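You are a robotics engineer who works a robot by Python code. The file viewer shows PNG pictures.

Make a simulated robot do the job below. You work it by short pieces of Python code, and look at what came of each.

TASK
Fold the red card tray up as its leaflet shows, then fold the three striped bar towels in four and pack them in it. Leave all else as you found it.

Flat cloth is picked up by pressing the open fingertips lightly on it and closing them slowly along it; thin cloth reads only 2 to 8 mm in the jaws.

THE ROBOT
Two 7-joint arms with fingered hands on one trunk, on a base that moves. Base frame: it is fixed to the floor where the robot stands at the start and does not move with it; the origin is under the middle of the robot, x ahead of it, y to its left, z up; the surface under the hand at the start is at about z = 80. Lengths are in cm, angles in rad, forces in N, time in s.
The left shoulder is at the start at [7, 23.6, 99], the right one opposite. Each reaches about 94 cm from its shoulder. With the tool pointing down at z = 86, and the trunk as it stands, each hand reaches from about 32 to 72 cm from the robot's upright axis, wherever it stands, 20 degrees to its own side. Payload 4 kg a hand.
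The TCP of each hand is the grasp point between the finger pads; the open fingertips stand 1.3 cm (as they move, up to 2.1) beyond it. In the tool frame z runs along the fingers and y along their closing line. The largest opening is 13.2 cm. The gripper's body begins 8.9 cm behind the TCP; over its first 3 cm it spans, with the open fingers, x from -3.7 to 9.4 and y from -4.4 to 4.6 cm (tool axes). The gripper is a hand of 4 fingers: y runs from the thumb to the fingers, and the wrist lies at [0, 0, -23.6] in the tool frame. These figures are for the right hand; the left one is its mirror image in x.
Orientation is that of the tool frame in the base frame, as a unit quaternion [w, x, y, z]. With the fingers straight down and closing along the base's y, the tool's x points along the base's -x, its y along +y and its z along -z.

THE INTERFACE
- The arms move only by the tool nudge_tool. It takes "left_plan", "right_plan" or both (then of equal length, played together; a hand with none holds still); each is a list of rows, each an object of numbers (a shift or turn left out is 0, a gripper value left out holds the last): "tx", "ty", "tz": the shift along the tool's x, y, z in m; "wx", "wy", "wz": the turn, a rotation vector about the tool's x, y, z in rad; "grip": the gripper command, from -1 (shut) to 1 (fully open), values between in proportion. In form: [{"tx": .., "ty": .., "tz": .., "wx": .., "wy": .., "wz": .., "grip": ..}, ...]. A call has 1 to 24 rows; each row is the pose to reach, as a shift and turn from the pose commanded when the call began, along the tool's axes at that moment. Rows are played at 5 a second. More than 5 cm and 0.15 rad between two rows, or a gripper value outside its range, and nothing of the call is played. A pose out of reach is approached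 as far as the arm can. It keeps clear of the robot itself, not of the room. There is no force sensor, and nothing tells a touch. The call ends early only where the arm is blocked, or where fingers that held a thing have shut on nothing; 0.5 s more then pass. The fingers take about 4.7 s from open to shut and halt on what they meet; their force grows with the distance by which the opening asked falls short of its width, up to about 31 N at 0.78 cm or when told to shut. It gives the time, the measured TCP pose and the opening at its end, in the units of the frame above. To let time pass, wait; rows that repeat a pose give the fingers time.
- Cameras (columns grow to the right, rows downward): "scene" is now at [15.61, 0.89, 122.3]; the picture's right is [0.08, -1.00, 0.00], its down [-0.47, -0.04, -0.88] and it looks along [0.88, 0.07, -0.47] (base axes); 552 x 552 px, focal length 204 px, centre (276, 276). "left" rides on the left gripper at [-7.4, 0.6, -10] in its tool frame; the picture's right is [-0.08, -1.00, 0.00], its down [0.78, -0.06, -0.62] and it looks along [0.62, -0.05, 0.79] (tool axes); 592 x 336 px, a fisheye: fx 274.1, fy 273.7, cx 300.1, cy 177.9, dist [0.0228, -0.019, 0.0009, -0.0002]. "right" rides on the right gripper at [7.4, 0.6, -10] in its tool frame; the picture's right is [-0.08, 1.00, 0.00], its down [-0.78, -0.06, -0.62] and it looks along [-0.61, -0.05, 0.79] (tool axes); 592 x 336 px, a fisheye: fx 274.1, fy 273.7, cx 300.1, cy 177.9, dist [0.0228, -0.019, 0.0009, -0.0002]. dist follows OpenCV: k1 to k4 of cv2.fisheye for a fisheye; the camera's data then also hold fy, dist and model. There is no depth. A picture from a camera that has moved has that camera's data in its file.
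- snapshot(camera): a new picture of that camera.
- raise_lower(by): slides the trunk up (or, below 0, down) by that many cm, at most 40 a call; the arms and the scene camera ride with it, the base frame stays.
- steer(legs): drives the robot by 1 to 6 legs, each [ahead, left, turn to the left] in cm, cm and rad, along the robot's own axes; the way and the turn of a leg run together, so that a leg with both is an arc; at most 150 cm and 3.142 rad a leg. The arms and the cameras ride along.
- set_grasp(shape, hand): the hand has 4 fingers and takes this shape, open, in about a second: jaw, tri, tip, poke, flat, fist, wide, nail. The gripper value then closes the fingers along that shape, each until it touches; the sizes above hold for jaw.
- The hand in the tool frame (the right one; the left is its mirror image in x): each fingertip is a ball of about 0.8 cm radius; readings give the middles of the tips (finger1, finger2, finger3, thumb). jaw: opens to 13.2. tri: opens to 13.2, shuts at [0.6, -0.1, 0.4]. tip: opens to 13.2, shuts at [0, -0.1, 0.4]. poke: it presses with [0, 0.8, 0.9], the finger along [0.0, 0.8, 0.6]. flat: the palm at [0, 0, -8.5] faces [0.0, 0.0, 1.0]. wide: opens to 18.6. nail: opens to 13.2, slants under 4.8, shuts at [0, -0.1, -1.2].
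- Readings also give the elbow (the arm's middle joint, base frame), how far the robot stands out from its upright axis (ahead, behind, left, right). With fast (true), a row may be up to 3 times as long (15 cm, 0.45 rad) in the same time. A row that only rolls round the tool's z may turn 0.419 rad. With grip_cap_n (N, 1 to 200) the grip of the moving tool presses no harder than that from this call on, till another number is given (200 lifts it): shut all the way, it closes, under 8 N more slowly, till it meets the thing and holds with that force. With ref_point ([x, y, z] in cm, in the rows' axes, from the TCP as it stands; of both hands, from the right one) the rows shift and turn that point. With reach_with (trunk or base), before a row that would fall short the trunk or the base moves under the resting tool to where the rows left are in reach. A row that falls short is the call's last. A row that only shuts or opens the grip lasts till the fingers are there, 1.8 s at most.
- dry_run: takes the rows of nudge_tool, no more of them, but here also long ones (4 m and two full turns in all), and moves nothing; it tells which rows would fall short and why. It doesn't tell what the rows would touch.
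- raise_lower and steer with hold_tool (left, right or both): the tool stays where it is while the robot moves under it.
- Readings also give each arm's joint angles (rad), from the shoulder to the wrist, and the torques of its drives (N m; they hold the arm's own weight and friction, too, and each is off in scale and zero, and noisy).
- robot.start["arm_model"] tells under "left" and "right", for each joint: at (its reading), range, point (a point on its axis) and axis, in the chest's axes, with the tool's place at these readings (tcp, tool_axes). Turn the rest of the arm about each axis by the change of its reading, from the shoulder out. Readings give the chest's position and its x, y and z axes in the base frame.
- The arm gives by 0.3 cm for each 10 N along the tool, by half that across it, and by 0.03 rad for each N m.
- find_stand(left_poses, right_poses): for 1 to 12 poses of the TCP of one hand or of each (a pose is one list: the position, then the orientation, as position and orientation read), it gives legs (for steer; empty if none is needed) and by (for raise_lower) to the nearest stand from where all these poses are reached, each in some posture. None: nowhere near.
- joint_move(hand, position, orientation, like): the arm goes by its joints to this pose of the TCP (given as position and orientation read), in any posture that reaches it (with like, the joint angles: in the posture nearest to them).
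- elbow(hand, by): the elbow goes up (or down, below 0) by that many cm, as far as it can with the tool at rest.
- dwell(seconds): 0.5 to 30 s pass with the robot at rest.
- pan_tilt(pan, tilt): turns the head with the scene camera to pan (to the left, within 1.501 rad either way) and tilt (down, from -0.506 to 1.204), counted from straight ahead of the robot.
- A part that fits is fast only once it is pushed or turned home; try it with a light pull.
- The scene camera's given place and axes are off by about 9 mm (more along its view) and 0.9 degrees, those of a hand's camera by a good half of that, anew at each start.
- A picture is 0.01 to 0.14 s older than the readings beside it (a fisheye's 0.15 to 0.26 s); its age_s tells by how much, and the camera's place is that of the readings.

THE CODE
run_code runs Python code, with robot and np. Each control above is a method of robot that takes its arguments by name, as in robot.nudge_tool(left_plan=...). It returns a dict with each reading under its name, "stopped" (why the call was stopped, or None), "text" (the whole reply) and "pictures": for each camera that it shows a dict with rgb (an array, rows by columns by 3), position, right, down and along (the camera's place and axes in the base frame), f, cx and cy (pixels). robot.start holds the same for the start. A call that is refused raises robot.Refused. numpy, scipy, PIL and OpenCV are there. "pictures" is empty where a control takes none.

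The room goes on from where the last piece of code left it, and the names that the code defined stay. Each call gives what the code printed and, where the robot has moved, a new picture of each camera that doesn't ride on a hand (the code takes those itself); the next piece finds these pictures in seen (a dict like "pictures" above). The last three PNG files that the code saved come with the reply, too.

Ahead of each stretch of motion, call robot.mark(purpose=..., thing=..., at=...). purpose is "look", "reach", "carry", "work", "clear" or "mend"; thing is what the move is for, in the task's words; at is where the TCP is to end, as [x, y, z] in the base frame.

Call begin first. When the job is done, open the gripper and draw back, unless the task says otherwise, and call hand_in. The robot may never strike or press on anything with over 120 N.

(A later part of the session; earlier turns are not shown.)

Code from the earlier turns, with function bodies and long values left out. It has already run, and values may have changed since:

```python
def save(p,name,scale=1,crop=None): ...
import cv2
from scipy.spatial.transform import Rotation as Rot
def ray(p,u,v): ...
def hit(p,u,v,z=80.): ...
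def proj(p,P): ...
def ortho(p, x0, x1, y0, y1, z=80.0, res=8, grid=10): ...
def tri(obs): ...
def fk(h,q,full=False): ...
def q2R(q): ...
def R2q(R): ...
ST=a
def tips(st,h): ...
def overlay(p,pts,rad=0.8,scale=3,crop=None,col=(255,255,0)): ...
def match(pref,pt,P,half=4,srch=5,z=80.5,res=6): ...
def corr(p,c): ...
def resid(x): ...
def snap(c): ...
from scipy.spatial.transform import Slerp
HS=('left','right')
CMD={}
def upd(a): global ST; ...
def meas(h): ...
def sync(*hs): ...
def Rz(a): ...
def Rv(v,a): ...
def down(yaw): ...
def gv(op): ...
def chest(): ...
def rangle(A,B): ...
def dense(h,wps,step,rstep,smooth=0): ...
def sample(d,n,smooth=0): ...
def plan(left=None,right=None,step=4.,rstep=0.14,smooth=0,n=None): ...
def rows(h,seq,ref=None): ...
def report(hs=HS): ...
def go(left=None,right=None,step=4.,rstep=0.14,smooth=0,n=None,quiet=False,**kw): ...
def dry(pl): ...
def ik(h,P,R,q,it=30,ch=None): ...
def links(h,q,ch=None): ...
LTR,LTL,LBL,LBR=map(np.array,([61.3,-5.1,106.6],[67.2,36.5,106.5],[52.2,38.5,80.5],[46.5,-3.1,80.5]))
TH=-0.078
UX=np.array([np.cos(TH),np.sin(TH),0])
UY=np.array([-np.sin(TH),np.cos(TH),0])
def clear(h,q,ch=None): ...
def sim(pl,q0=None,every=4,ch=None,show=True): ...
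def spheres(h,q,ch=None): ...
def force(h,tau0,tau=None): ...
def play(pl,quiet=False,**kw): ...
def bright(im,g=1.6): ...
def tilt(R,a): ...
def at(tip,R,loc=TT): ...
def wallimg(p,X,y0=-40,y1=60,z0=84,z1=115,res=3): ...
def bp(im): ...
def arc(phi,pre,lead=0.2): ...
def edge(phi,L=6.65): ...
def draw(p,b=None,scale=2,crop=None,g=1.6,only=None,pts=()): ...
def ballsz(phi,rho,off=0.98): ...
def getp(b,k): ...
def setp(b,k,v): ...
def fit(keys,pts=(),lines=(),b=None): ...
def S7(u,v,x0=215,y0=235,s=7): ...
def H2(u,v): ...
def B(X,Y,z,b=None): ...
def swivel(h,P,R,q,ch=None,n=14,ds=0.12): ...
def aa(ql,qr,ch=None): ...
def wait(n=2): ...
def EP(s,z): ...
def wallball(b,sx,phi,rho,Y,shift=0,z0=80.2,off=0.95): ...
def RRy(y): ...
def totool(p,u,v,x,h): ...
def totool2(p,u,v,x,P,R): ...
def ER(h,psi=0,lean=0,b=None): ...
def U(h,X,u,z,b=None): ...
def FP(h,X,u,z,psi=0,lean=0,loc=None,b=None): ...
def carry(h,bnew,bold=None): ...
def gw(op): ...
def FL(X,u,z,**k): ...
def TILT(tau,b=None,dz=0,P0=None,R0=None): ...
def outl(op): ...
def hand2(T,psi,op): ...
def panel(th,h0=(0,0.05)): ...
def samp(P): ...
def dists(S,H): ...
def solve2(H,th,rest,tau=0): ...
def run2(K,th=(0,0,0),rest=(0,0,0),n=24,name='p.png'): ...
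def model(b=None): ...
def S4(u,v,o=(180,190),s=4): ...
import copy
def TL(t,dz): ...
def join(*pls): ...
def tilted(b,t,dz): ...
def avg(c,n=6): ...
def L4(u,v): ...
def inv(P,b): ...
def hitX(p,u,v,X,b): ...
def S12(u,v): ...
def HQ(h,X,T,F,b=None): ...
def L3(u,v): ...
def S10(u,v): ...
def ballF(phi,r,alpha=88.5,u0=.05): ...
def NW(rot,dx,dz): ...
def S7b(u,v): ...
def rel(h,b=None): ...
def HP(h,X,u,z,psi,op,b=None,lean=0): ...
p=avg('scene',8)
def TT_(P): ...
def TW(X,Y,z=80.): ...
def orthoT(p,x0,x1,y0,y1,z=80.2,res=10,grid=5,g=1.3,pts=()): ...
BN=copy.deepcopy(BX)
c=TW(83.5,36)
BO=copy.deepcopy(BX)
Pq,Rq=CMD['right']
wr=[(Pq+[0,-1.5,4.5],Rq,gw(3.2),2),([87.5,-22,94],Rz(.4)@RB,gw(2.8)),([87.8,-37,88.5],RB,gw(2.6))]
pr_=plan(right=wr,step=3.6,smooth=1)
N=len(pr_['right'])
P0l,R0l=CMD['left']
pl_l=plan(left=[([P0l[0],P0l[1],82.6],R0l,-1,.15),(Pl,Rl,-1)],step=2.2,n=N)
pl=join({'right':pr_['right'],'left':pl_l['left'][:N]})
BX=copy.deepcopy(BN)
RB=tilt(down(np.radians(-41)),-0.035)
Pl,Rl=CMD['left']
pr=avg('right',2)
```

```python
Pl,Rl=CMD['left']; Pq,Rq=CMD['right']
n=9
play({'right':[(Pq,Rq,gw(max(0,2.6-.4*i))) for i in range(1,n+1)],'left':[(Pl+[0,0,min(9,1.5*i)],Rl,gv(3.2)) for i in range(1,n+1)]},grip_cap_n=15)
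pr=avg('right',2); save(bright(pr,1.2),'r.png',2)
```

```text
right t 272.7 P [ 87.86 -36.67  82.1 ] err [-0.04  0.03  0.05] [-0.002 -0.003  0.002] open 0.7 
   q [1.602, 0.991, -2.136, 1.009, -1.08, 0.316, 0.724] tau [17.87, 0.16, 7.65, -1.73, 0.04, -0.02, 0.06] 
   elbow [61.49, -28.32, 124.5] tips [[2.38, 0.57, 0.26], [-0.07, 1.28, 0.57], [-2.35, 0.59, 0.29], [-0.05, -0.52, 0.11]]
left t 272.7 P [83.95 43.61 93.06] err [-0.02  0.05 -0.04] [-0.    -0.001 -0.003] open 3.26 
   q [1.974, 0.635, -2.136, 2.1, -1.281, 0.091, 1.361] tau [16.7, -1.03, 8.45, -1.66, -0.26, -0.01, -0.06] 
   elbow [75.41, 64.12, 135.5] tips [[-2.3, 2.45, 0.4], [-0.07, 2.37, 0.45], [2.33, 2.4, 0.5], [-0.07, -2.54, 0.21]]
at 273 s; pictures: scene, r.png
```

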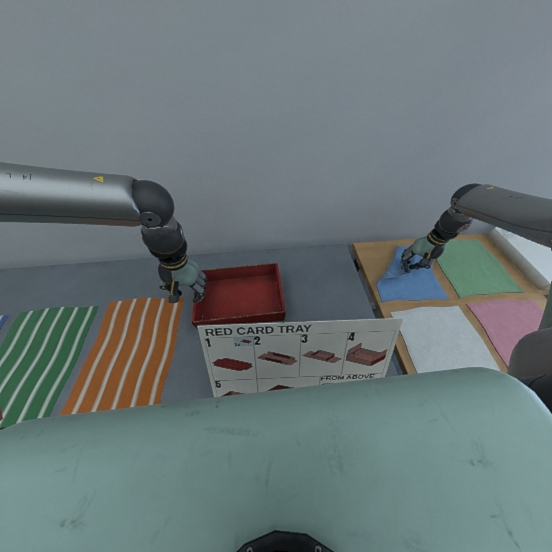

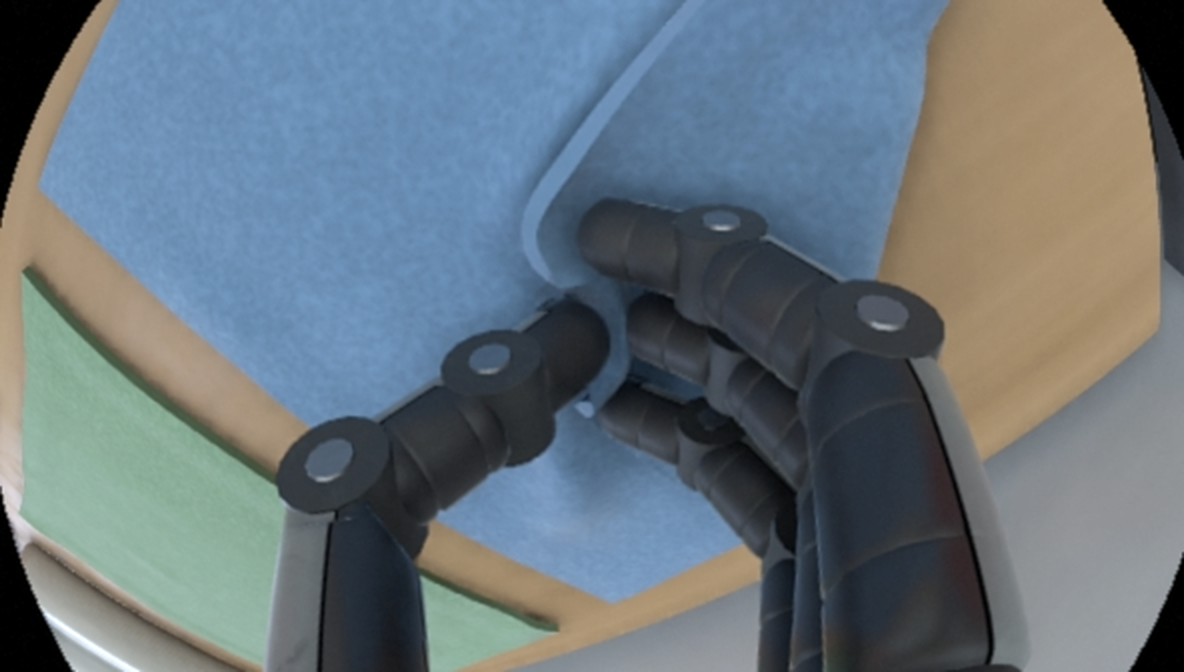

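```python
Pq,Rq=CMD['right']
go(right=[(Pq+[0.3,.3,2.5],Rq,-1,1.3),(Pq+[2.6,2.8,6.5],Rq,-1,2)])
pr=avg('right',2); save(bright(pr,1.2),'r.png',2); p=avg('scene',3); save(bright(p,1.3),'s.png',7,crop=(350,220,480,320))
```

```text
right t 274.2 P [ 90.38 -33.9   88.6 ] err [-0.12  0.    0.05] [-0.002 -0.003  0.002] open 0.41 
   q [1.73, 0.969, -2.096, 1.061, -1.234, 0.29, 0.754] tau [19.36, -2.44, 8.53, -1.63, 0.14, 0.09, 0.03] 
   elbow [62.2, -27.81, 127.41] tips [[2.36, 0.36, 0.2], [-0.02, 1.33, 0.63], [-2.31, 0.26, 0.15], [-0.05, -0.52, 0.11]]
at 274 s; pictures: scene, r.png, s.png
```

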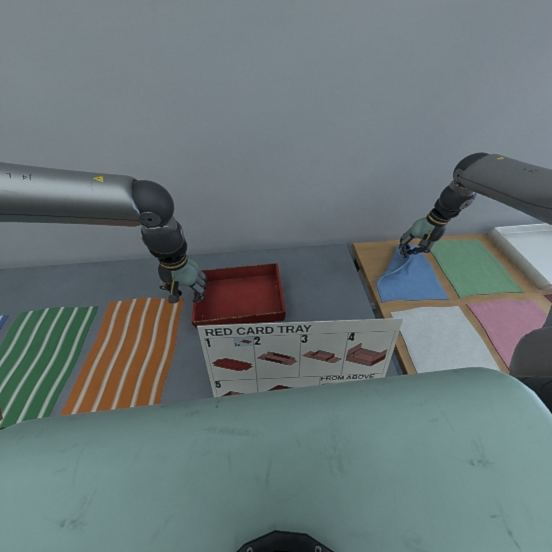

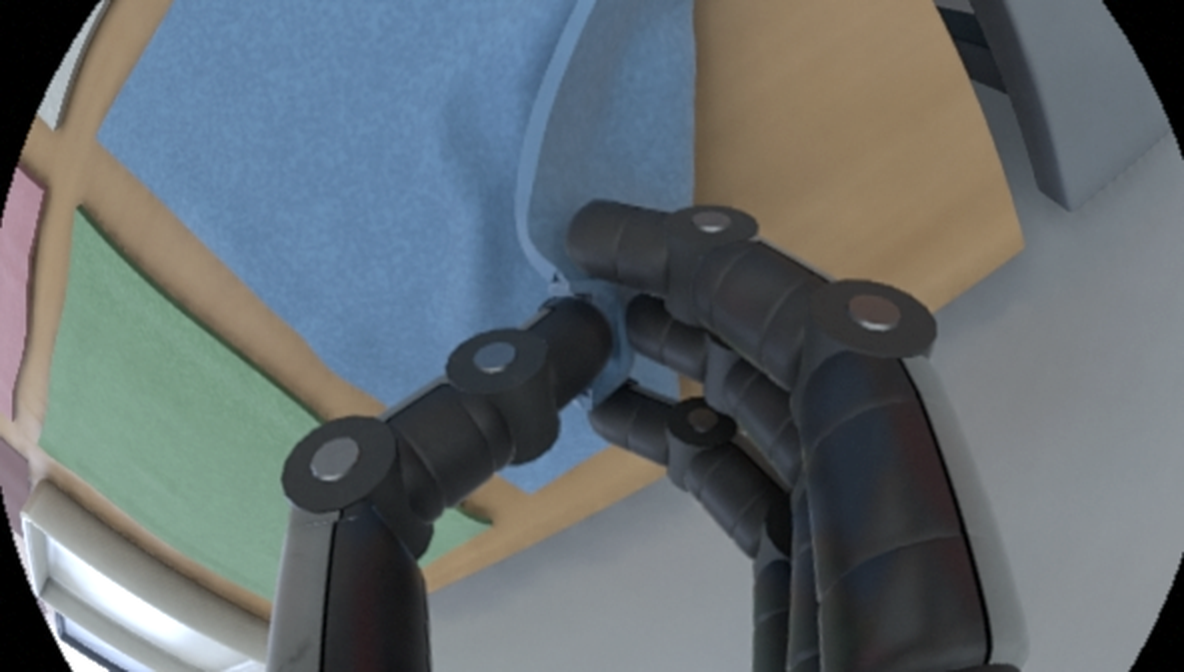

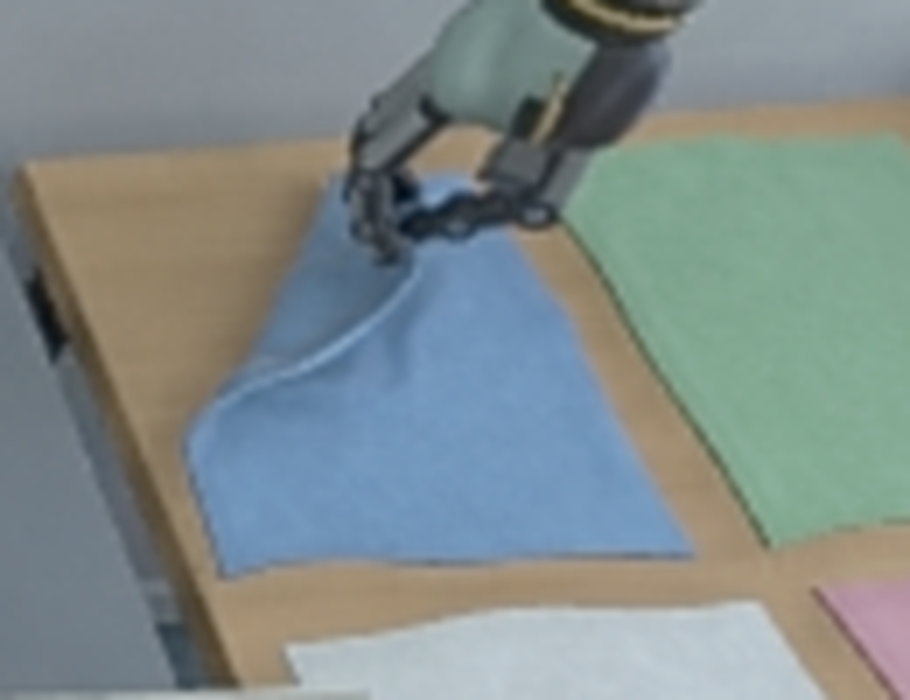

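```python
go(right=[([93.8,-30.4,89.6],Rq,-1),([97.3,-26.6,87.6],Rq,-1),([99.2,-24.6,84.2],Rq,-1)],step=2,smooth=1,quiet=True)
pr=avg('right',2); save(bright(pr,1.2),'l.png',2)
Pq=CMD['right'][0]
go(right=[(Pq+[.2,.2,0],Rq,gw(3.0)),(Pq+[0,.5,3],Rq,gw(3.5),1.5)],n=7)
pr=avg('right',2); save(bright(pr,1.2),'r.png',2); p=avg('scene',3); save(ortho(p,65,110,-60,-12,80.4,18,5),'s.png')
```

```text
right t 279.7 P [ 99.15 -24.11  87.26] err [-0.05 -0.01  0.06] [-0.002 -0.003  0.002] open 3.37 
   q [1.634, 0.651, -2.073, 0.84, -1.211, 0.361, 0.88] tau [23.17, -0.23, 7.14, -2.07, 0.04, 0.06, 0.04] 
   elbow [70.3, -20.22, 125.91] tips [[2.29, 2.54, 0.57], [-0.04, 2.46, 0.48], [-2.36, 2.45, 0.53], [-0.03, -2.76, 0.41]]
at 280 s; pictures: scene, l.png, r.png, s.png
```

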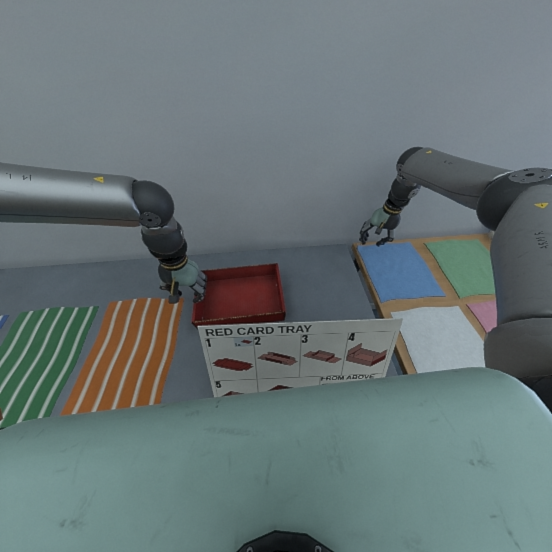

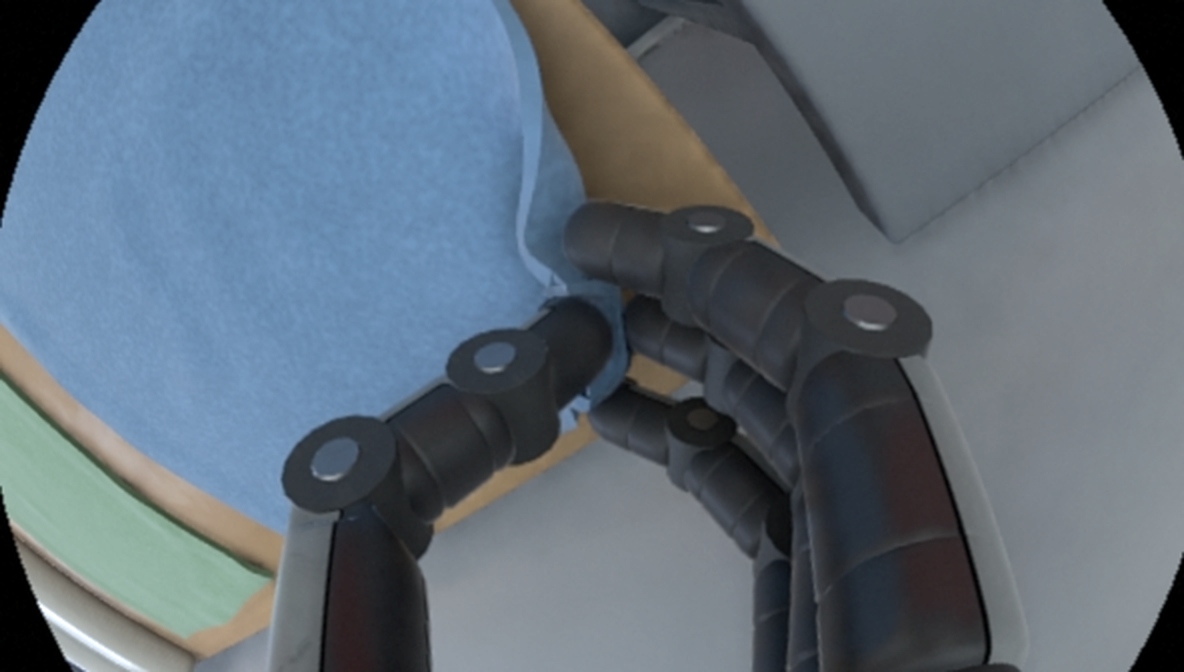

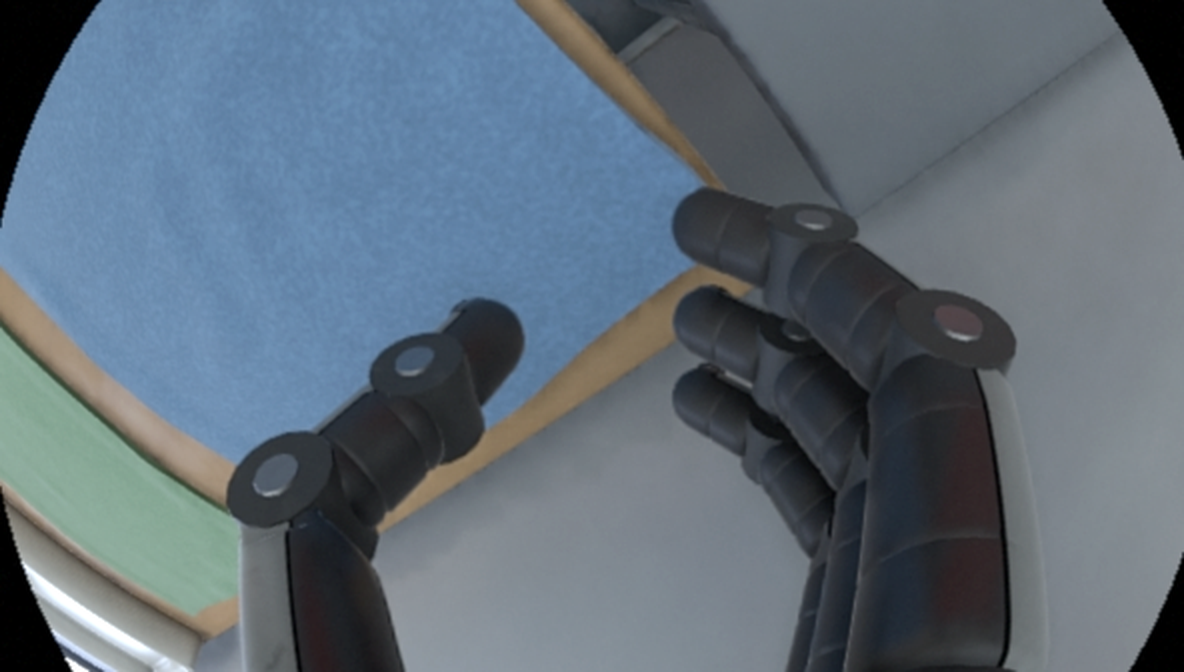

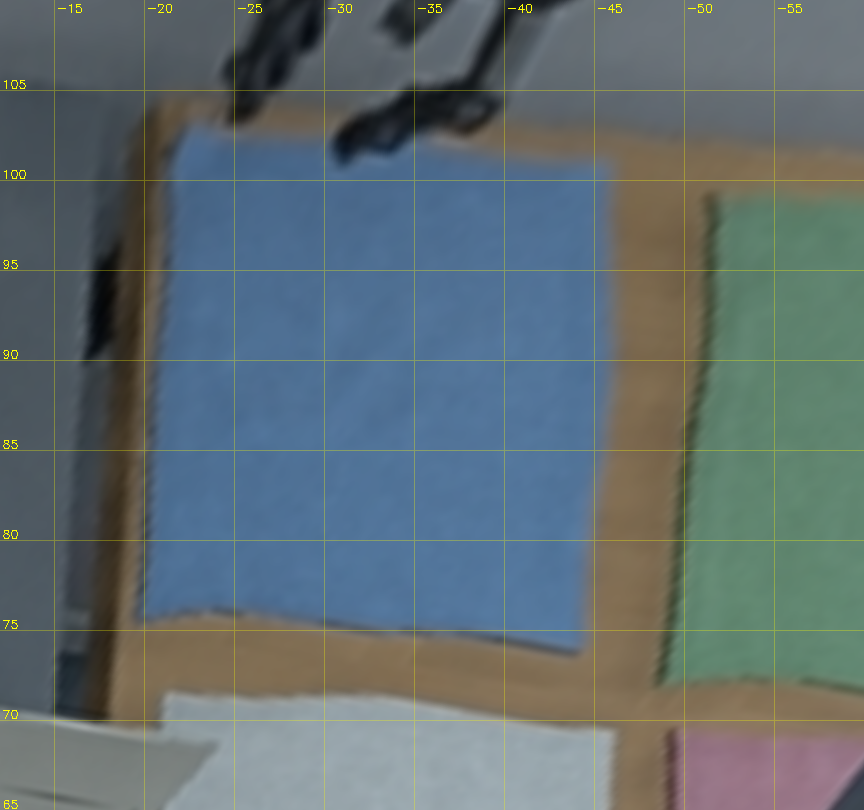

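```python
def chS(X,Y,dz=0):
    c,A=chest(); b=np.array(ST['robot x, y, heading'][:2]); t=TW(X,Y)[:2]
    return c+[t[0]-b[0],t[1]-b[1],dz],A
def YW(deg,psi=0): return tilt(down(TH+np.radians(deg)),-np.radians(psi))
qn={'left':np.array(ST['left_joint angles']),'right':np.array([1.67,.36,-2.09,2.01,-1.1,-.12,.03])}
def test(ch,poses):
    q=dict(qn)
    for nm,d in poses:
        out=[]
        for h,(P,R) in d.items():
            P0,R0=links(h,q[h],ch)[1:]
            for s in np.linspace(0,1,12)[1:]:
                Rs=Slerp([0,1],Rot.from_matrix([R0,R]))(s).as_matrix(); q[h],e=ik(h,P0*(1-s)+P*s,Rs,q[h],ch=ch)
            out.append('%s q%s e%.2f clr%s'%(h[0],q[h].round(1).tolist(),e,np.round(clear(h,q[h],ch),0).tolist()))
        A,B_=spheres('left',q['left'],ch),spheres('right',q['right'],ch)
        print(nm,*out,'aa %.1f'%(np.linalg.norm(A[:,None,:3]-B_[None,:,:3],axis=2)-A[:,3:4]-B_[None,:,3]).min(),sep='\n    ')
poses=[('near',{'left':(TW(50,82.5,82),YW(90)),'right':(TW(50,61.5,82),YW(90))}),
('far',{'left':(TW(82,81,84),YW(90)),'right':(TW(82,60,84),YW(90))}),
('pick2',{'left':(TW(84,70,82),YW(90)),'right':(TW(69,70,82),YW(-90))}),
('tray0',{'left':(TW(77,44,102),YW(180)),'right':(TW(77,28,102),YW(0))}),
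('tray1',{'left':(TW(90,44,85),YW(180)),'right':(TW(90,28,85),YW(0))})]
test(chS(25,56),poses)
```

```text
near
    l q[1.0, 1.2, -1.5, 2.5, -1.5, -0.5, -0.3] e0.02 clr[36.0, 50.0, 9.0]
    r q[1.5, -0.2, -2.0, 2.1, -1.2, -0.2, 0.6] e0.00 clr[9.0, 36.0, 9.0]
    aa 11.3
far
    l q[1.3, 0.7, -1.5, 1.4, -1.5, -0.2, -0.8] e0.00 clr[39.0, 21.0, 11.0]
    r q[1.6, -0.1, -2.1, 1.1, -1.1, 0.3, -0.3] e0.00 clr[12.0, 22.0, 11.0]
    aa 11.4
pick2
    l q[1.3, 0.4, -1.5, 1.2, -1.4, -0.2, -0.7] e0.00 clr[30.0, 19.0, 9.0]
    r q[1.8, -0.4, -2.3, 1.4, -0.7, 0.3, -2.8] e0.00 clr[18.0, 35.0, 9.0]
    aa 3.9
tray0
    l q[1.9, -0.2, -1.8, 1.2, -1.5, 0.4, 1.4] e0.00 clr[6.0, 27.0, 29.0]
    r q[1.7, -0.1, -2.6, 2.5, -1.5, -0.9, -3.0] e1.12 clr[-2.0, 36.0, 7.0]
    aa 0.1
tray1
    l q[1.7, -0.4, -2.6, 0.7, -0.7, 0.8, 1.5] e0.10 clr[15.0, 16.0, 12.0]
    r q[1.7, -0.0, -2.6, 2.5, -1.5, -1.0, -3.0] e1.34 clr[-3.0, 35.0, 8.0]
    aa 10.7
at 280 s; pictures: none, as the robot has not moved
```

```python
qn['left']=np.array([1.6,.5,-2.0,1.9,-1.15,-.05,-.2])
poses=[('near',{'left':(TW(50,82.5,82),YW(90)),'right':(TW(50,61.5,82),YW(90))}),
('mid',{'left':(TW(66,82,94),YW(90)),'right':(TW(66,61,94),YW(90))}),
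('far',{'left':(TW(82,81,84),YW(90)),'right':(TW(82,60,84),YW(90))}),
('pick2',{'left':(TW(84,70,82),YW(90)),'right':(TW(68.5,70,82),YW(0))}),
('up',{'left':(TW(76,78,102),YW(180)),'right':(TW(76,62,102),YW(90))})]
test(chS(21.5,70),poses)
qn2=dict(qn); qn['left']=np.array([1.9,.5,-2.1,2.0,-1.25,0,1.3])
test(chS(26,38),[('tray0',{'left':(TW(77,44,102),YW(180)),'right':(TW(77,28,102),YW(90))}),
('tray1',{'left':(TW(90,44,85),YW(180)),'right':(TW(90,28,85),YW(90))}),
('tray0b',{'left':(TW(90,44,102),YW(180)),'right':(TW(90,28,102),YW(90))}),
('tray1b',{'left':(TW(77,44,85),YW(180)),'right':(TW(77,28,85),YW(90))})]); qn=qn2
```

```text
near
    l q[1.5, 0.5, -2.1, 2.4, -1.2, -0.4, 0.3] e0.00 clr[36.0, 41.0, 9.0]
    r q[1.6, 0.3, -2.1, 2.3, -1.1, -0.3, 0.4] e0.00 clr[11.0, 40.0, 9.0]
    aa 9.2
mid
    l q[1.8, 0.5, -1.9, 2.1, -1.3, 0.1, -0.1] e0.00 clr[36.0, 38.0, 21.0]
    r q[1.9, 0.4, -2.0, 2.0, -1.2, 0.1, -0.0] e0.00 clr[10.0, 38.0, 21.0]
    aa 10.9
far
    l q[1.6, 0.3, -2.0, 1.3, -1.1, 0.2, -0.5] e0.00 clr[38.0, 22.0, 11.0]
    r q[1.7, 0.2, -2.1, 1.3, -1.1, 0.3, -0.5] e0.00 clr[13.0, 22.0, 11.0]
    aa 9.3
pick2
    l q[1.5, -0.1, -2.1, 0.8, -1.2, 0.3, -0.6] e0.00 clr[28.0, 20.0, 9.0]
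    r q[1.5, 0.2, -1.8, 1.6, -1.3, -0.1, 1.4] e0.00 clr[8.0, 34.0, 9.0]
    aa -1.7
up
    l q[1.9, 0.3, -1.8, 1.6, -1.5, 0.3, 1.2] e0.00 clr[34.0, 28.0, 29.0]
    r q[1.9, 0.3, -1.8, 1.6, -1.4, 0.3, -0.3] e0.00 clr[16.0, 28.0, 29.0]
    aa 4.5
tray0
    l q[2.0, 0.3, -1.9, 1.7, -1.3, 0.4, 1.4] e0.00 clr[6.0, 27.0, 29.0]
    r q[2.0, 0.4, -1.9, 1.8, -1.3, 0.4, -0.2] e0.00 clr[11.0, 27.0, 29.0]
    aa 5.0
tray1
    l q[1.7, 0.0, -2.2, 1.0, -1.1, 0.4, 1.0] e0.00 clr[17.0, 14.0, 12.0]
    r q[1.7, 0.1, -2.2, 1.1, -1.1, 0.4, -0.6] e0.00 clr[14.0, 14.0, 12.0]
    aa 3.0
tray0b
    l q[1.9, 0.1, -2.1, 1.1, -1.3, 0.6, 1.0] e0.00 clr[17.0, 14.0, 29.0]
    r q[2.0, 0.2, -2.1, 1.2, -1.3, 0.5, -0.6] e0.00 clr[21.0, 14.0, 29.0]
    aa 1.4
tray1b
    l q[1.7, 0.3, -2.1, 1.7, -1.1, 0.1, 1.4] e0.00 clr[8.0, 27.0, 12.0]
    r q[1.7, 0.4, -2.1, 1.7, -1.1, 0.1, -0.2] e0.00 clr[8.0, 27.0, 12.0]
    aa 5.7
at 280 s; pictures: none, as the robot has not moved
```

```python
for base in ((21.5,70),(23,73)):
  print(base)
  test(chS(*base),[('far',{'left':(TW(84.5,81,82),YW(90)),'right':(TW(84.5,60,82),YW(90))}),
('near',{'left':(TW(53,82.5,84),YW(90)),'right':(TW(53,61.5,84),YW(90))}),
('pick2',{'left':(TW(65.5,71,82),YW(0)),'right':(TW(49.5,71,82),YW(90))}),
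('up',{'left':(TW(67,75,102),YW(45)),'right':(TW(55.5,64,102),YW(135))}),
('up',{'left':(TW(74,78,102),YW(90)),'right':(TW(74,62,102),YW(180))})])
```

```text
(21.5, 70)
far
    l q[1.6, 0.2, -2.1, 1.1, -1.1, 0.2, -0.6] e0.00 clr[38.0, 20.0, 9.0]
    r q[1.6, 0.1, -2.2, 1.1, -1.0, 0.3, -0.5] e0.00 clr[12.0, 20.0, 9.0]
    aa 8.7
near
    l q[1.6, 0.5, -2.0, 2.3, -1.2, -0.3, 0.2] e0.00 clr[36.0, 42.0, 11.0]
    r q[1.7, 0.3, -2.1, 2.3, -1.2, -0.2, 0.3] e0.00 clr[10.0, 40.0, 11.0]
    aa 9.9
pick2
    l q[1.6, 0.1, -2.1, 1.8, -1.1, -0.0, -1.5] e0.00 clr[25.0, 33.0, 9.0]
    r q[1.6, 0.0, -2.0, 2.1, -1.2, -0.2, 0.5] e0.00 clr[12.0, 39.0, 9.0]
    aa 2.4
up
    l q[1.9, 0.4, -1.8, 1.9, -1.4, 0.3, -0.8] e0.00 clr[30.0, 34.0, 29.0]
    r q[2.0, 0.4, -1.7, 2.3, -1.3, 0.3, -0.4] e0.00 clr[16.0, 43.0, 29.0]
    aa 6.2
up
    l q[1.9, 0.4, -1.8, 1.7, -1.4, 0.3, -0.3] e0.00 clr[34.0, 30.0, 29.0]
    r q[2.0, 0.3, -2.0, 1.7, -1.3, 0.4, -1.8] e0.00 clr[19.0, 25.0, 29.0]
    aa 4.8
(23, 73)
far
    l q[1.6, 0.1, -2.1, 1.1, -1.1, 0.2, -0.6] e0.00 clr[38.0, 20.0, 9.0]
    r q[1.6, 0.2, -2.2, 1.2, -1.0, 0.3, -0.5] e0.00 clr[13.0, 20.0, 9.0]
    aa 9.1
near
    l q[1.6, 0.4, -2.0, 2.3, -1.3, -0.3, 0.3] e0.00 clr[36.0, 39.0, 11.0]
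    r q[1.7, 0.4, -2.1, 2.4, -1.1, -0.3, 0.3] e0.00 clr[10.0, 39.0, 11.0]
    aa 9.6
pick2
    l q[1.6, 0.1, -2.1, 1.8, -1.1, -0.0, -1.5] e0.00 clr[25.0, 33.0, 9.0]
    r q[1.6, 0.1, -2.0, 2.2, -1.2, -0.3, 0.6] e0.00 clr[13.0, 37.0, 9.0]
    aa 1.7
up
    l q[1.9, 0.3, -1.7, 1.9, -1.4, 0.3, -0.7] e0.00 clr[30.0, 34.0, 29.0]
    r q[2.1, 0.5, -1.7, 2.5, -1.3, 0.3, -0.4] e0.00 clr[16.0, 43.0, 29.0]
    aa 6.3
up
    l q[1.9, 0.3, -1.8, 1.7, -1.4, 0.3, -0.2] e0.00 clr[34.0, 30.0, 29.0]
    r q[2.0, 0.4, -2.0, 1.8, -1.3, 0.4, -1.8] e0.00 clr[19.0, 25.0, 29.0]
    aa 5.0
at 280 s; pictures: none, as the robot has not moved
```

```python
def base(): 
    b=ST['robot x, y, heading']; return np.r_[TT_(b[:2]),b[2]]
def drive(X,Y,**kw):
    b=ST['robot x, y, heading']; d=TW(X,Y)[:2]-np.array(b[:2]); h=b[2]
    leg=[float(d@[np.cos(h),np.sin(h)]),float(d@[-np.sin(h),np.cos(h)]),float(TH-h) if abs(TH-h)>.015 else 0.]
    c0={k:(v[0].copy(),v[1].copy()) for k,v in CMD.items()}; m0={k:meas(k) for k in HS}
    a=upd(robot.steer(legs=[leg],**kw)); print('leg',np.round(leg,2),a['stopped'],base().round(2),'t',a['t'],'chest z',a['chest position'][2])
    sync(); return a
Pq,Rq=CMD['right']
wr=[(Pq+[-2,4,6],Rz(.3)@Rq,gw(3)),(TW(95,17.7,96),YW(90),gw(2.8))]
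wl=[(TW(94,39,96),YW(90),gv(2.8))]
pl=plan(right=wr,left=wl,step=4.5,rstep=.145,smooth=1); q=sim(pl,every=6)
for s in np.linspace(0,1,5):
    ch=chS(35.3-13.8*s,27.7+42.3*s); print([np.round(clear(h,q[h],ch),1).tolist() for h in HS])
```

```text
5 left [ 1.98  0.51 -2.14  1.91 -1.2   0.17  0.73] e0.000 elbow [ 77.  60. 137.] clr [13.6 18.9 21.3]
5 right [ 1.84  0.65 -2.09  1.29 -1.27  0.32  0.45] e0.000 elbow [ 70. -20. 132.] clr [16.4  6.5 21.2]
11 left [ 1.99  0.38 -2.17  1.7  -1.12  0.3   0.09] e0.000 elbow [ 78.  56. 138.] clr [21.1 13.7 22.5]
11 right [ 1.89  0.43 -2.11  1.43 -1.21  0.35 -0.04] e0.000 elbow [ 73. -14. 134.] clr [16.9  8.  22.4]
15 left [ 2.    0.26 -2.23  1.51 -1.06  0.44 -0.34] e0.000 elbow [ 79.  52. 138.] clr [21.8 10.  23.2]
15 right [ 1.93  0.24 -2.13  1.42 -1.16  0.41 -0.41] e0.000 elbow [ 75.  -8. 136.] clr [17.5  9.  23.2]
rows 16 min leaflet/wall/table {'left': [9.1, 10.0, 20.4], 'right': [14.9, 4.5, 17.1]} arm-arm 9.0 ikerr 0.000
[[21.8, 10.0, 23.2], [17.5, 9.0, 23.2]]
[[22.9, 13.4, 23.2], [18.7, 12.4, 23.2]]
[[24.8, 16.9, 23.2], [19.4, 15.9, 23.2]]
[[30.3, 20.3, 23.2], [17.2, 19.3, 23.2]]
[[38.1, 23.8, 23.2], [17.2, 22.8, 23.2]]
at 280 s; pictures: none, as the robot has not moved
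```

```python
robot.mark(purpose='reach',thing='far corners of the orange striped bar towel',at=TW(84,60,82).tolist())
play(pl,quiet=True)
drive(21.5,70); report()
p=avg('scene',6); save(orthoT(p,40,100,50,150,res=12),'o.png')
pl_=avg('left',2); pr=avg('right',2); save(bright(pl_,1.2),'l.png',2); save(bright(pr,1.2),'r.png',2)
```

```text
leg [-13.75  42.33   0.  ] None [21.98 70.1  -0.08] t 286.5 chest z 125.42
left t 286.5 P [86.62 75.01 95.94] err [0. 0. 0.] [0. 0. 0.] open 3.0 
   q [2.009, 0.276, -2.227, 1.536, -1.049, 0.435, -0.328] tau [21.63, 1.16, 7.5, -3.49, -0.08, -0.08, -0.01] 
   elbow [68.2, 95.81, 138.19] tips [[-2.3, 2.14, 0.49], [0.06, 2.19, 0.41], [2.3, 2.15, 0.61], [0.02, -2.41, 0.33]]
right t 286.5 P [85.86 53.6  95.93] err [0. 0. 0.] [0. 0. 0.] open 2.89 
   q [1.939, 0.253, -2.126, 1.45, -1.157, 0.4, -0.387] tau [24.04, 1.27, 9.59, -2.11, -0.04, -0.12, 0.1] 
   elbow [64.4, 35.71, 136.2] tips [[2.24, 2.23, 0.48], [0.02, 2.19, 0.5], [-2.31, 2.25, 0.55], [-0.03, -2.49, 0.34]]
at 286 s; pictures: scene, o.png, l.png, r.png
```

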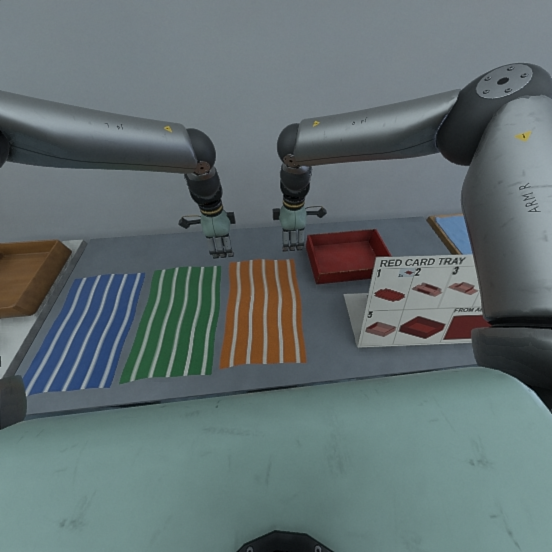

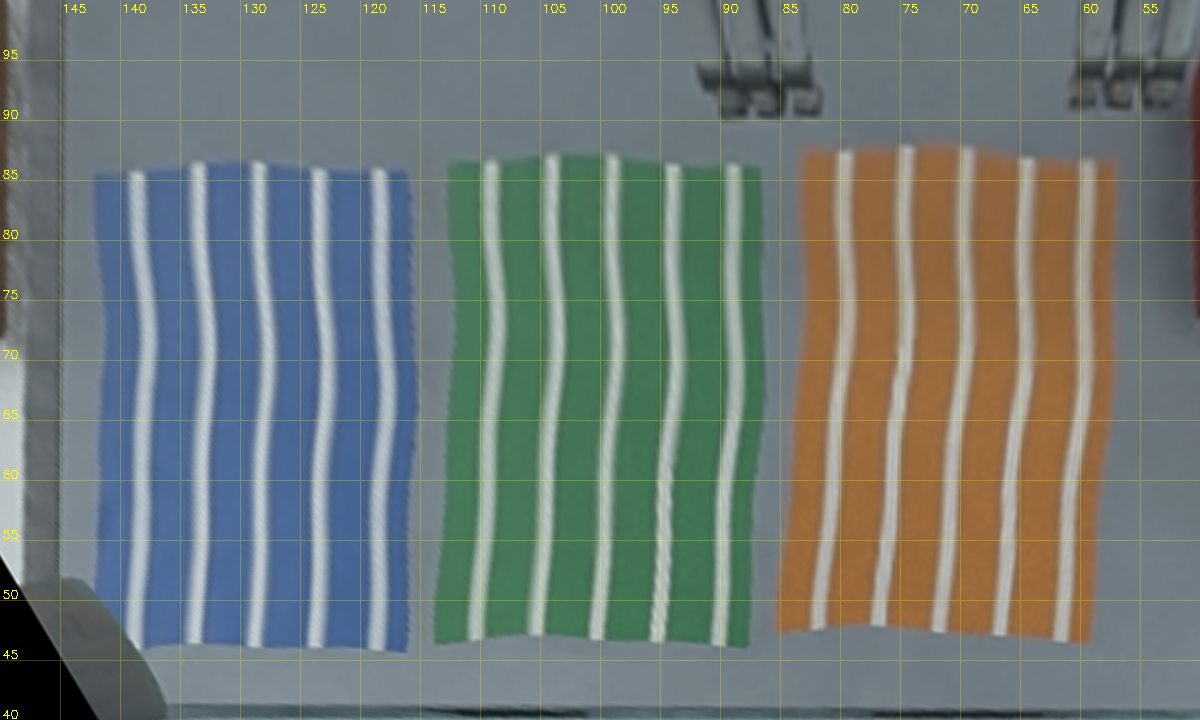

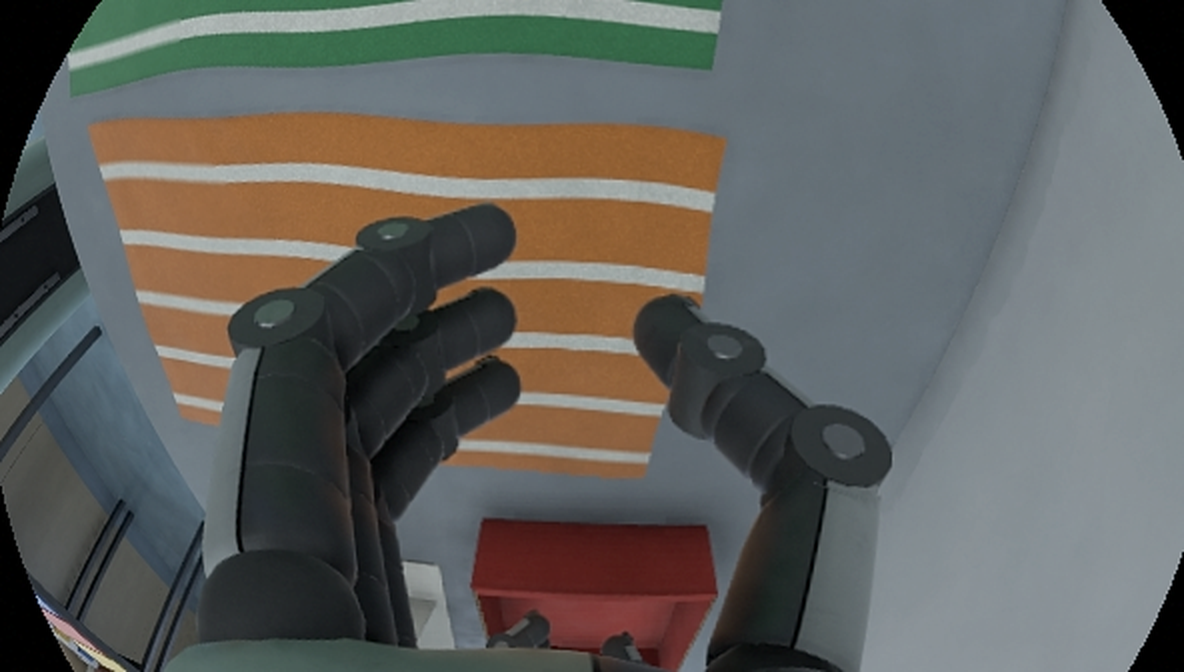

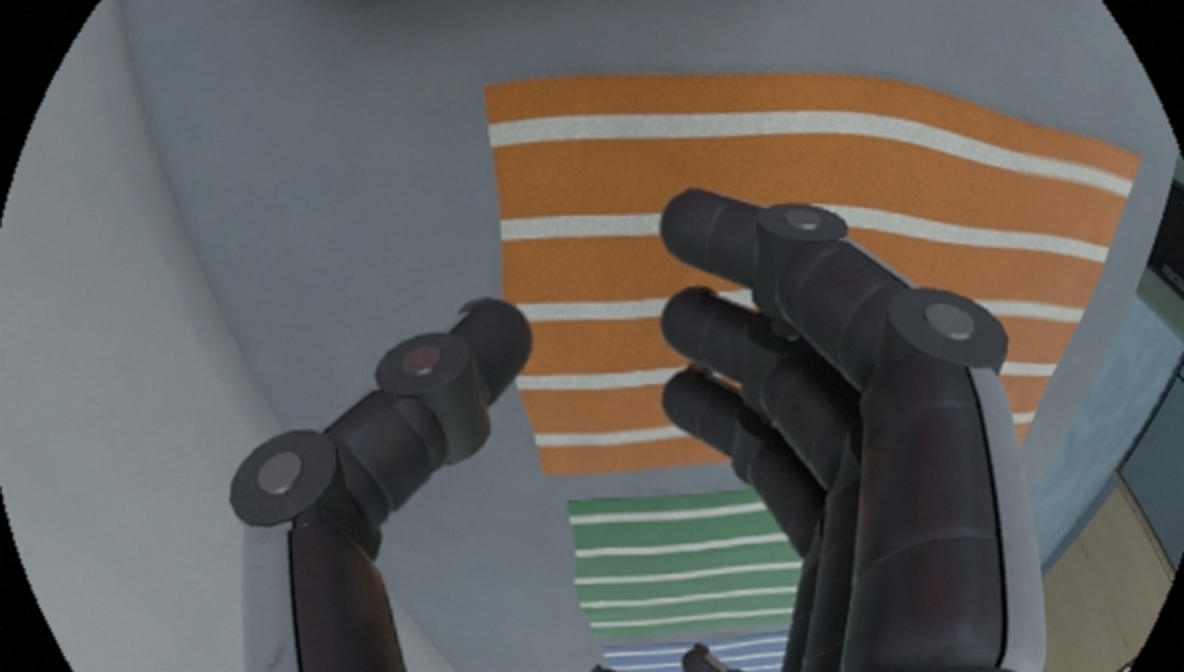

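```python
def HT(p,u,v,z=80.1): return TT_(hit(p,*H2(u,v),z)).round(2)
print('left',HT(pl_,727,139,79.95),HT(pl_,89,124,79.95),HT(pl_,645,478,79.95))
print('right',HT(pr,485,87),HT(pr,1142,156),HT(pr,546,476))
save(np.hstack([orthoT(pl_,40,95,50,92,z=79.95,res=14),orthoT(pr,40,95,50,92,z=80.1,res=14)]),'o.png')
```

```text
left [87.51 82.7 ] [47.73 85.07] [86.55 56.59]
right [86.28 57.06] [45.68 59.21] [87.21 83.55]
at 286 s; pictures: o.png
```

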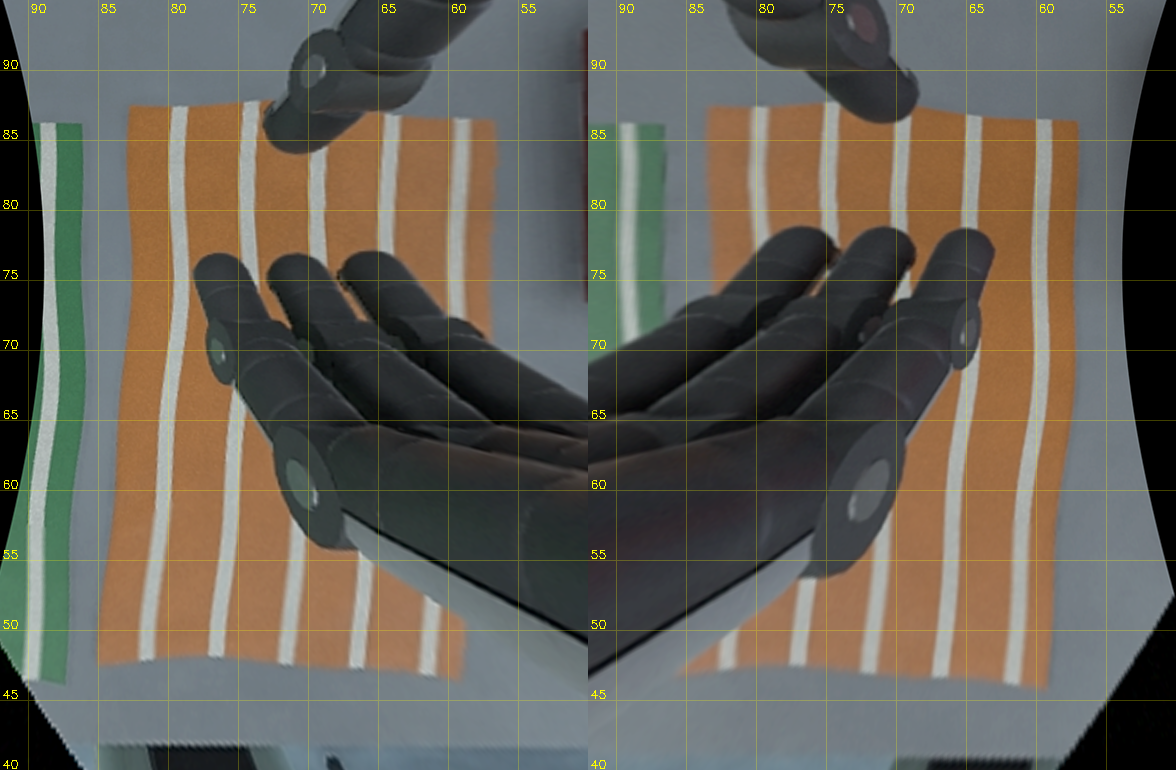

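```python
RG=YW(93,2)
GL,GRt=TW(84.15,79.9,81.1),TW(83.1,60.05,81.45)
def gop(h,op): return gw(op) if ST[h+'_shape']=='wide' else gv(op)
go(left=[(GL+[0,0,1.6],RG,None),(GL,RG,None,.6)],right=[(GRt+[0,0,1.6],RG,None),(GRt,RG,None,.6)],step=3.5)
pl_=avg('left',2); pr=avg('right',2); save(np.vstack([bright(pl_,1.2),bright(pr,1.2)]),'l.png',2)
```

```text
left t 288.4 P [90.06 73.22 81.17] err [-0.06  0.12  0.07] [0.001 0.    0.   ] open 3.02 
   q [1.632, 0.113, -2.224, 1.091, -1.021, 0.365, -0.469] tau [21.53, 0.04, 6.21, -3.36, -0.05, 0.2, -0.07] 
   elbow [70.9, 90.09, 125.59] tips [[-2.3, 2.14, 0.49], [0.06, 2.19, 0.41], [2.3, 2.15, 0.61], [0.02, -2.41, 0.33]]
right t 288.4 P [87.53 53.56 81.66] err [0.   0.17 0.21] [ 0.002 -0.004  0.   ] open 2.86 
   q [1.642, 0.155, -2.19, 1.164, -1.04, 0.318, -0.56] tau [23.07, 1.77, 7.55, -1.05, -0.07, -0.05, 0.12] 
   elbow [66.79, 38.79, 126.09] tips [[2.24, 2.23, 0.48], [0.02, 2.19, 0.5], [-2.31, 2.25, 0.55], [0.0, -2.26, 0.34]]
at 288 s; pictures: scene, l.png
```

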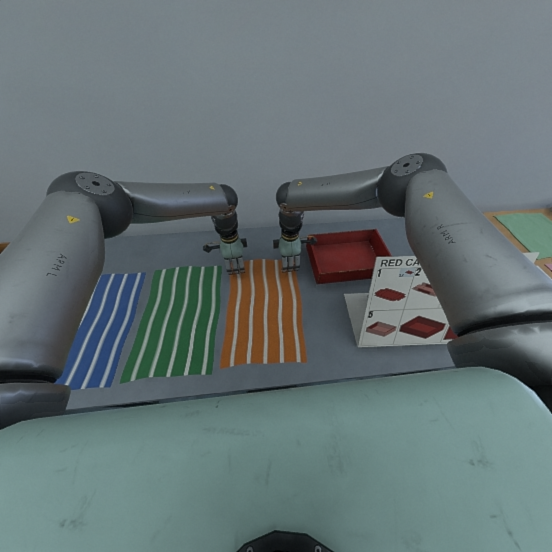

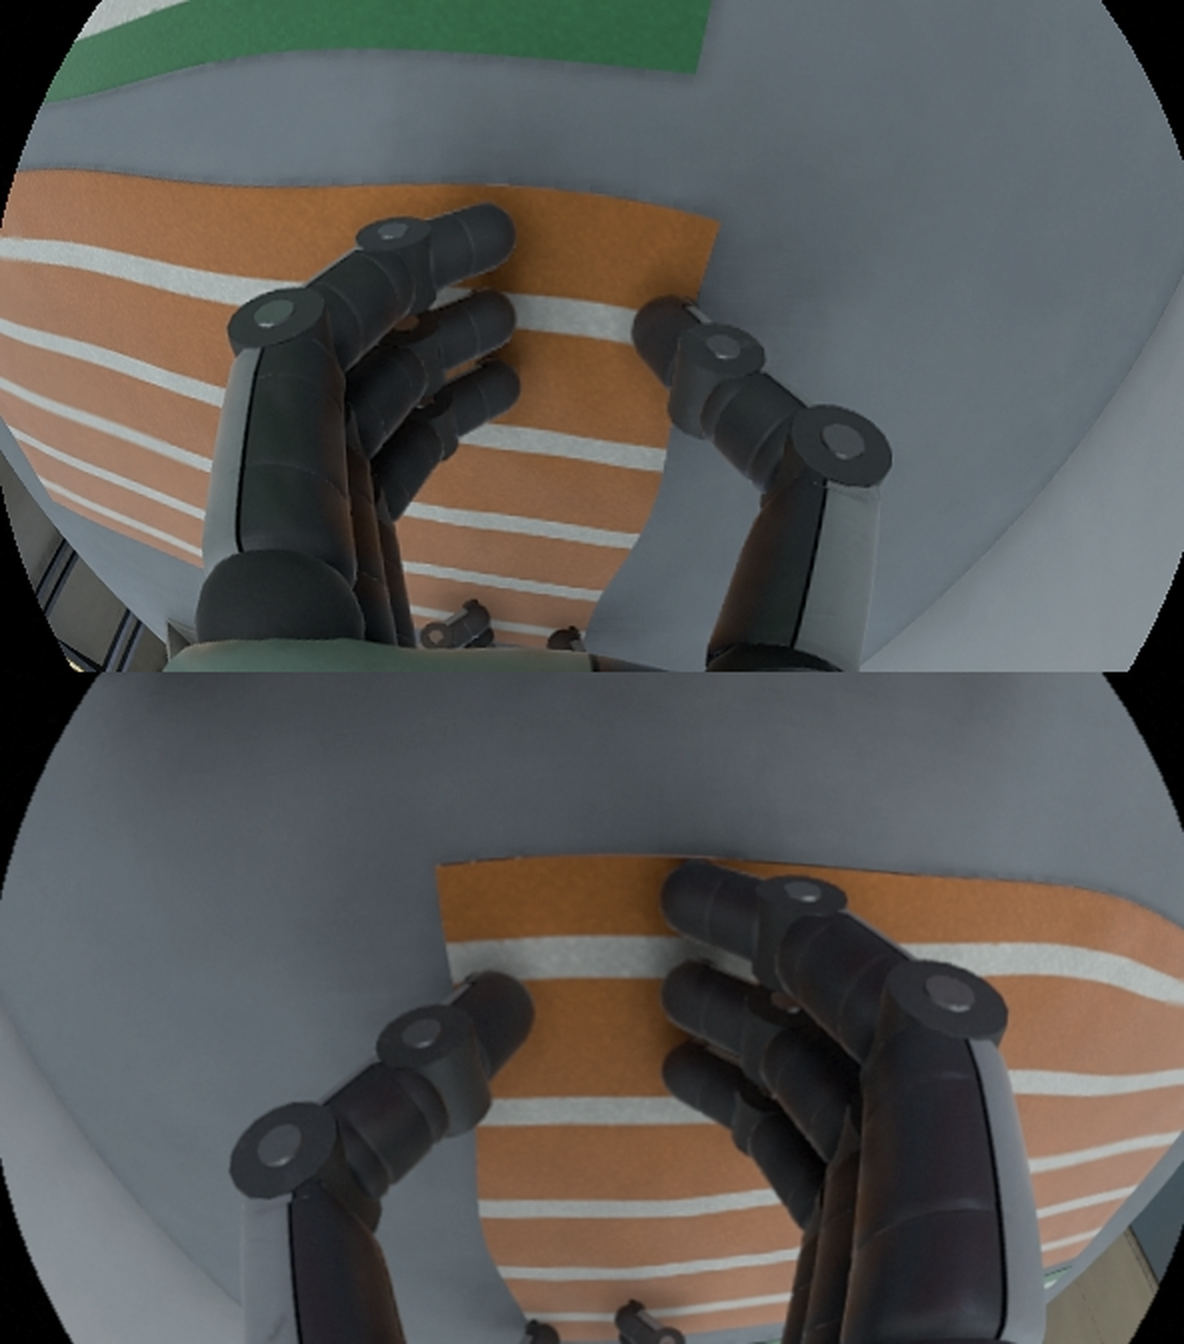

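```python
def pinch(hs,dz=None,op0=2.9,cap=15):
    dz=dz or {}
    pl={h:[(CMD[h][0]+[0,0,dz.get(h,0)],CMD[h][1],gop(h,max(0,op0-.42*i)) if op0-.42*i>0 else -1.) for i in range(0 if dz else 1,10)] for h in hs}
    return play(pl,grip_cap_n=cap)
pinch(HS,{'left':-.15})
robot.mark(purpose='work',thing='orange striped bar towel, first fold',at=TW(52,62,83.5).tolist())
go(left=[(CMD['left'][0]+TW(-1,0,4),RG,-1)],right=[(CMD['right'][0]+TW(-1,0,3.7),RG,-1)],step=1.6)
pl_=avg('left',2); pr=avg('right',2); save(np.vstack([bright(pl_,1.2),bright(pr,1.2)]),'l.png',2)
```

```text
left t 292.9 P [90.11 73.19 81.12] err [-0.01  0.09  0.17] [-0.     0.002  0.   ] open 0.0 
   q [1.63, 0.112, -2.225, 1.084, -1.021, 0.368, -0.471] tau [21.3, 0.37, 5.4, -3.07, -0.22, 0.05, -0.05] 
   elbow [70.9, 89.99, 125.5] tips [[-2.33, 0.05, 0.21], [0.07, 1.11, 0.53], [2.3, 0.26, 0.22], [0.06, 0.0, -0.05]]
right t 292.9 P [87.48 53.52 81.59] err [-0.05  0.13  0.14] [ 0.002 -0.001  0.   ] open 0.05 
   q [1.641, 0.155, -2.192, 1.161, -1.04, 0.323, -0.562] tau [23.3, 2.45, 6.85, -2.26, -0.37, -0.09, 0.04] 
   elbow [66.81, 38.81, 125.99] tips [[2.25, 0.07, 0.16], [-0.03, 1.0, 0.47], [-2.33, 0.18, 0.21], [-0.05, -0.24, -0.02]]
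>> ['stopped in row 3 (left hand): the held thing left the tool; the commanded pose is now the measured one']
STOPPED stopped in row 3 (left hand): the held thing left the tool; the commanded pose is now the measured one
left t 294.0 P [89.14 73.3  84.97] err [0.02 0.12 0.02] [0.001 0.    0.   ] open 0.0 
   q [1.709, 0.164, -2.18, 1.208, -1.072, 0.354, -0.435] tau [22.41, 0.03, 7.12, -3.14, -0.07, 0.17, -0.09] 
   elbow [70.81, 91.79, 128.4] tips [[-2.29, -0.11, 0.27], [0.07, 1.11, 0.53], [2.29, -0.04, 0.16], [0.06, 0.0, -0.02]]
right t 294.0 P [86.52 53.52 85.19] err [-0.01  0.05  0.04] [ 0.001 -0.002  0.002] open 0.0 
   q [1.712, 0.202, -2.152, 1.274, -1.089, 0.314, -0.525] tau [24.59, 0.91, 8.67, -2.05, -0.13, 0.09, 0.05] 
   elbow [66.4, 37.31, 128.61] tips [[2.25, 0.07, 0.16], [0.0, 1.0, 0.55], [-2.22, 0.0, 0.17], [-0.05, -0.24, -0.02]]
at 294 s; pictures: scene, l.png
```

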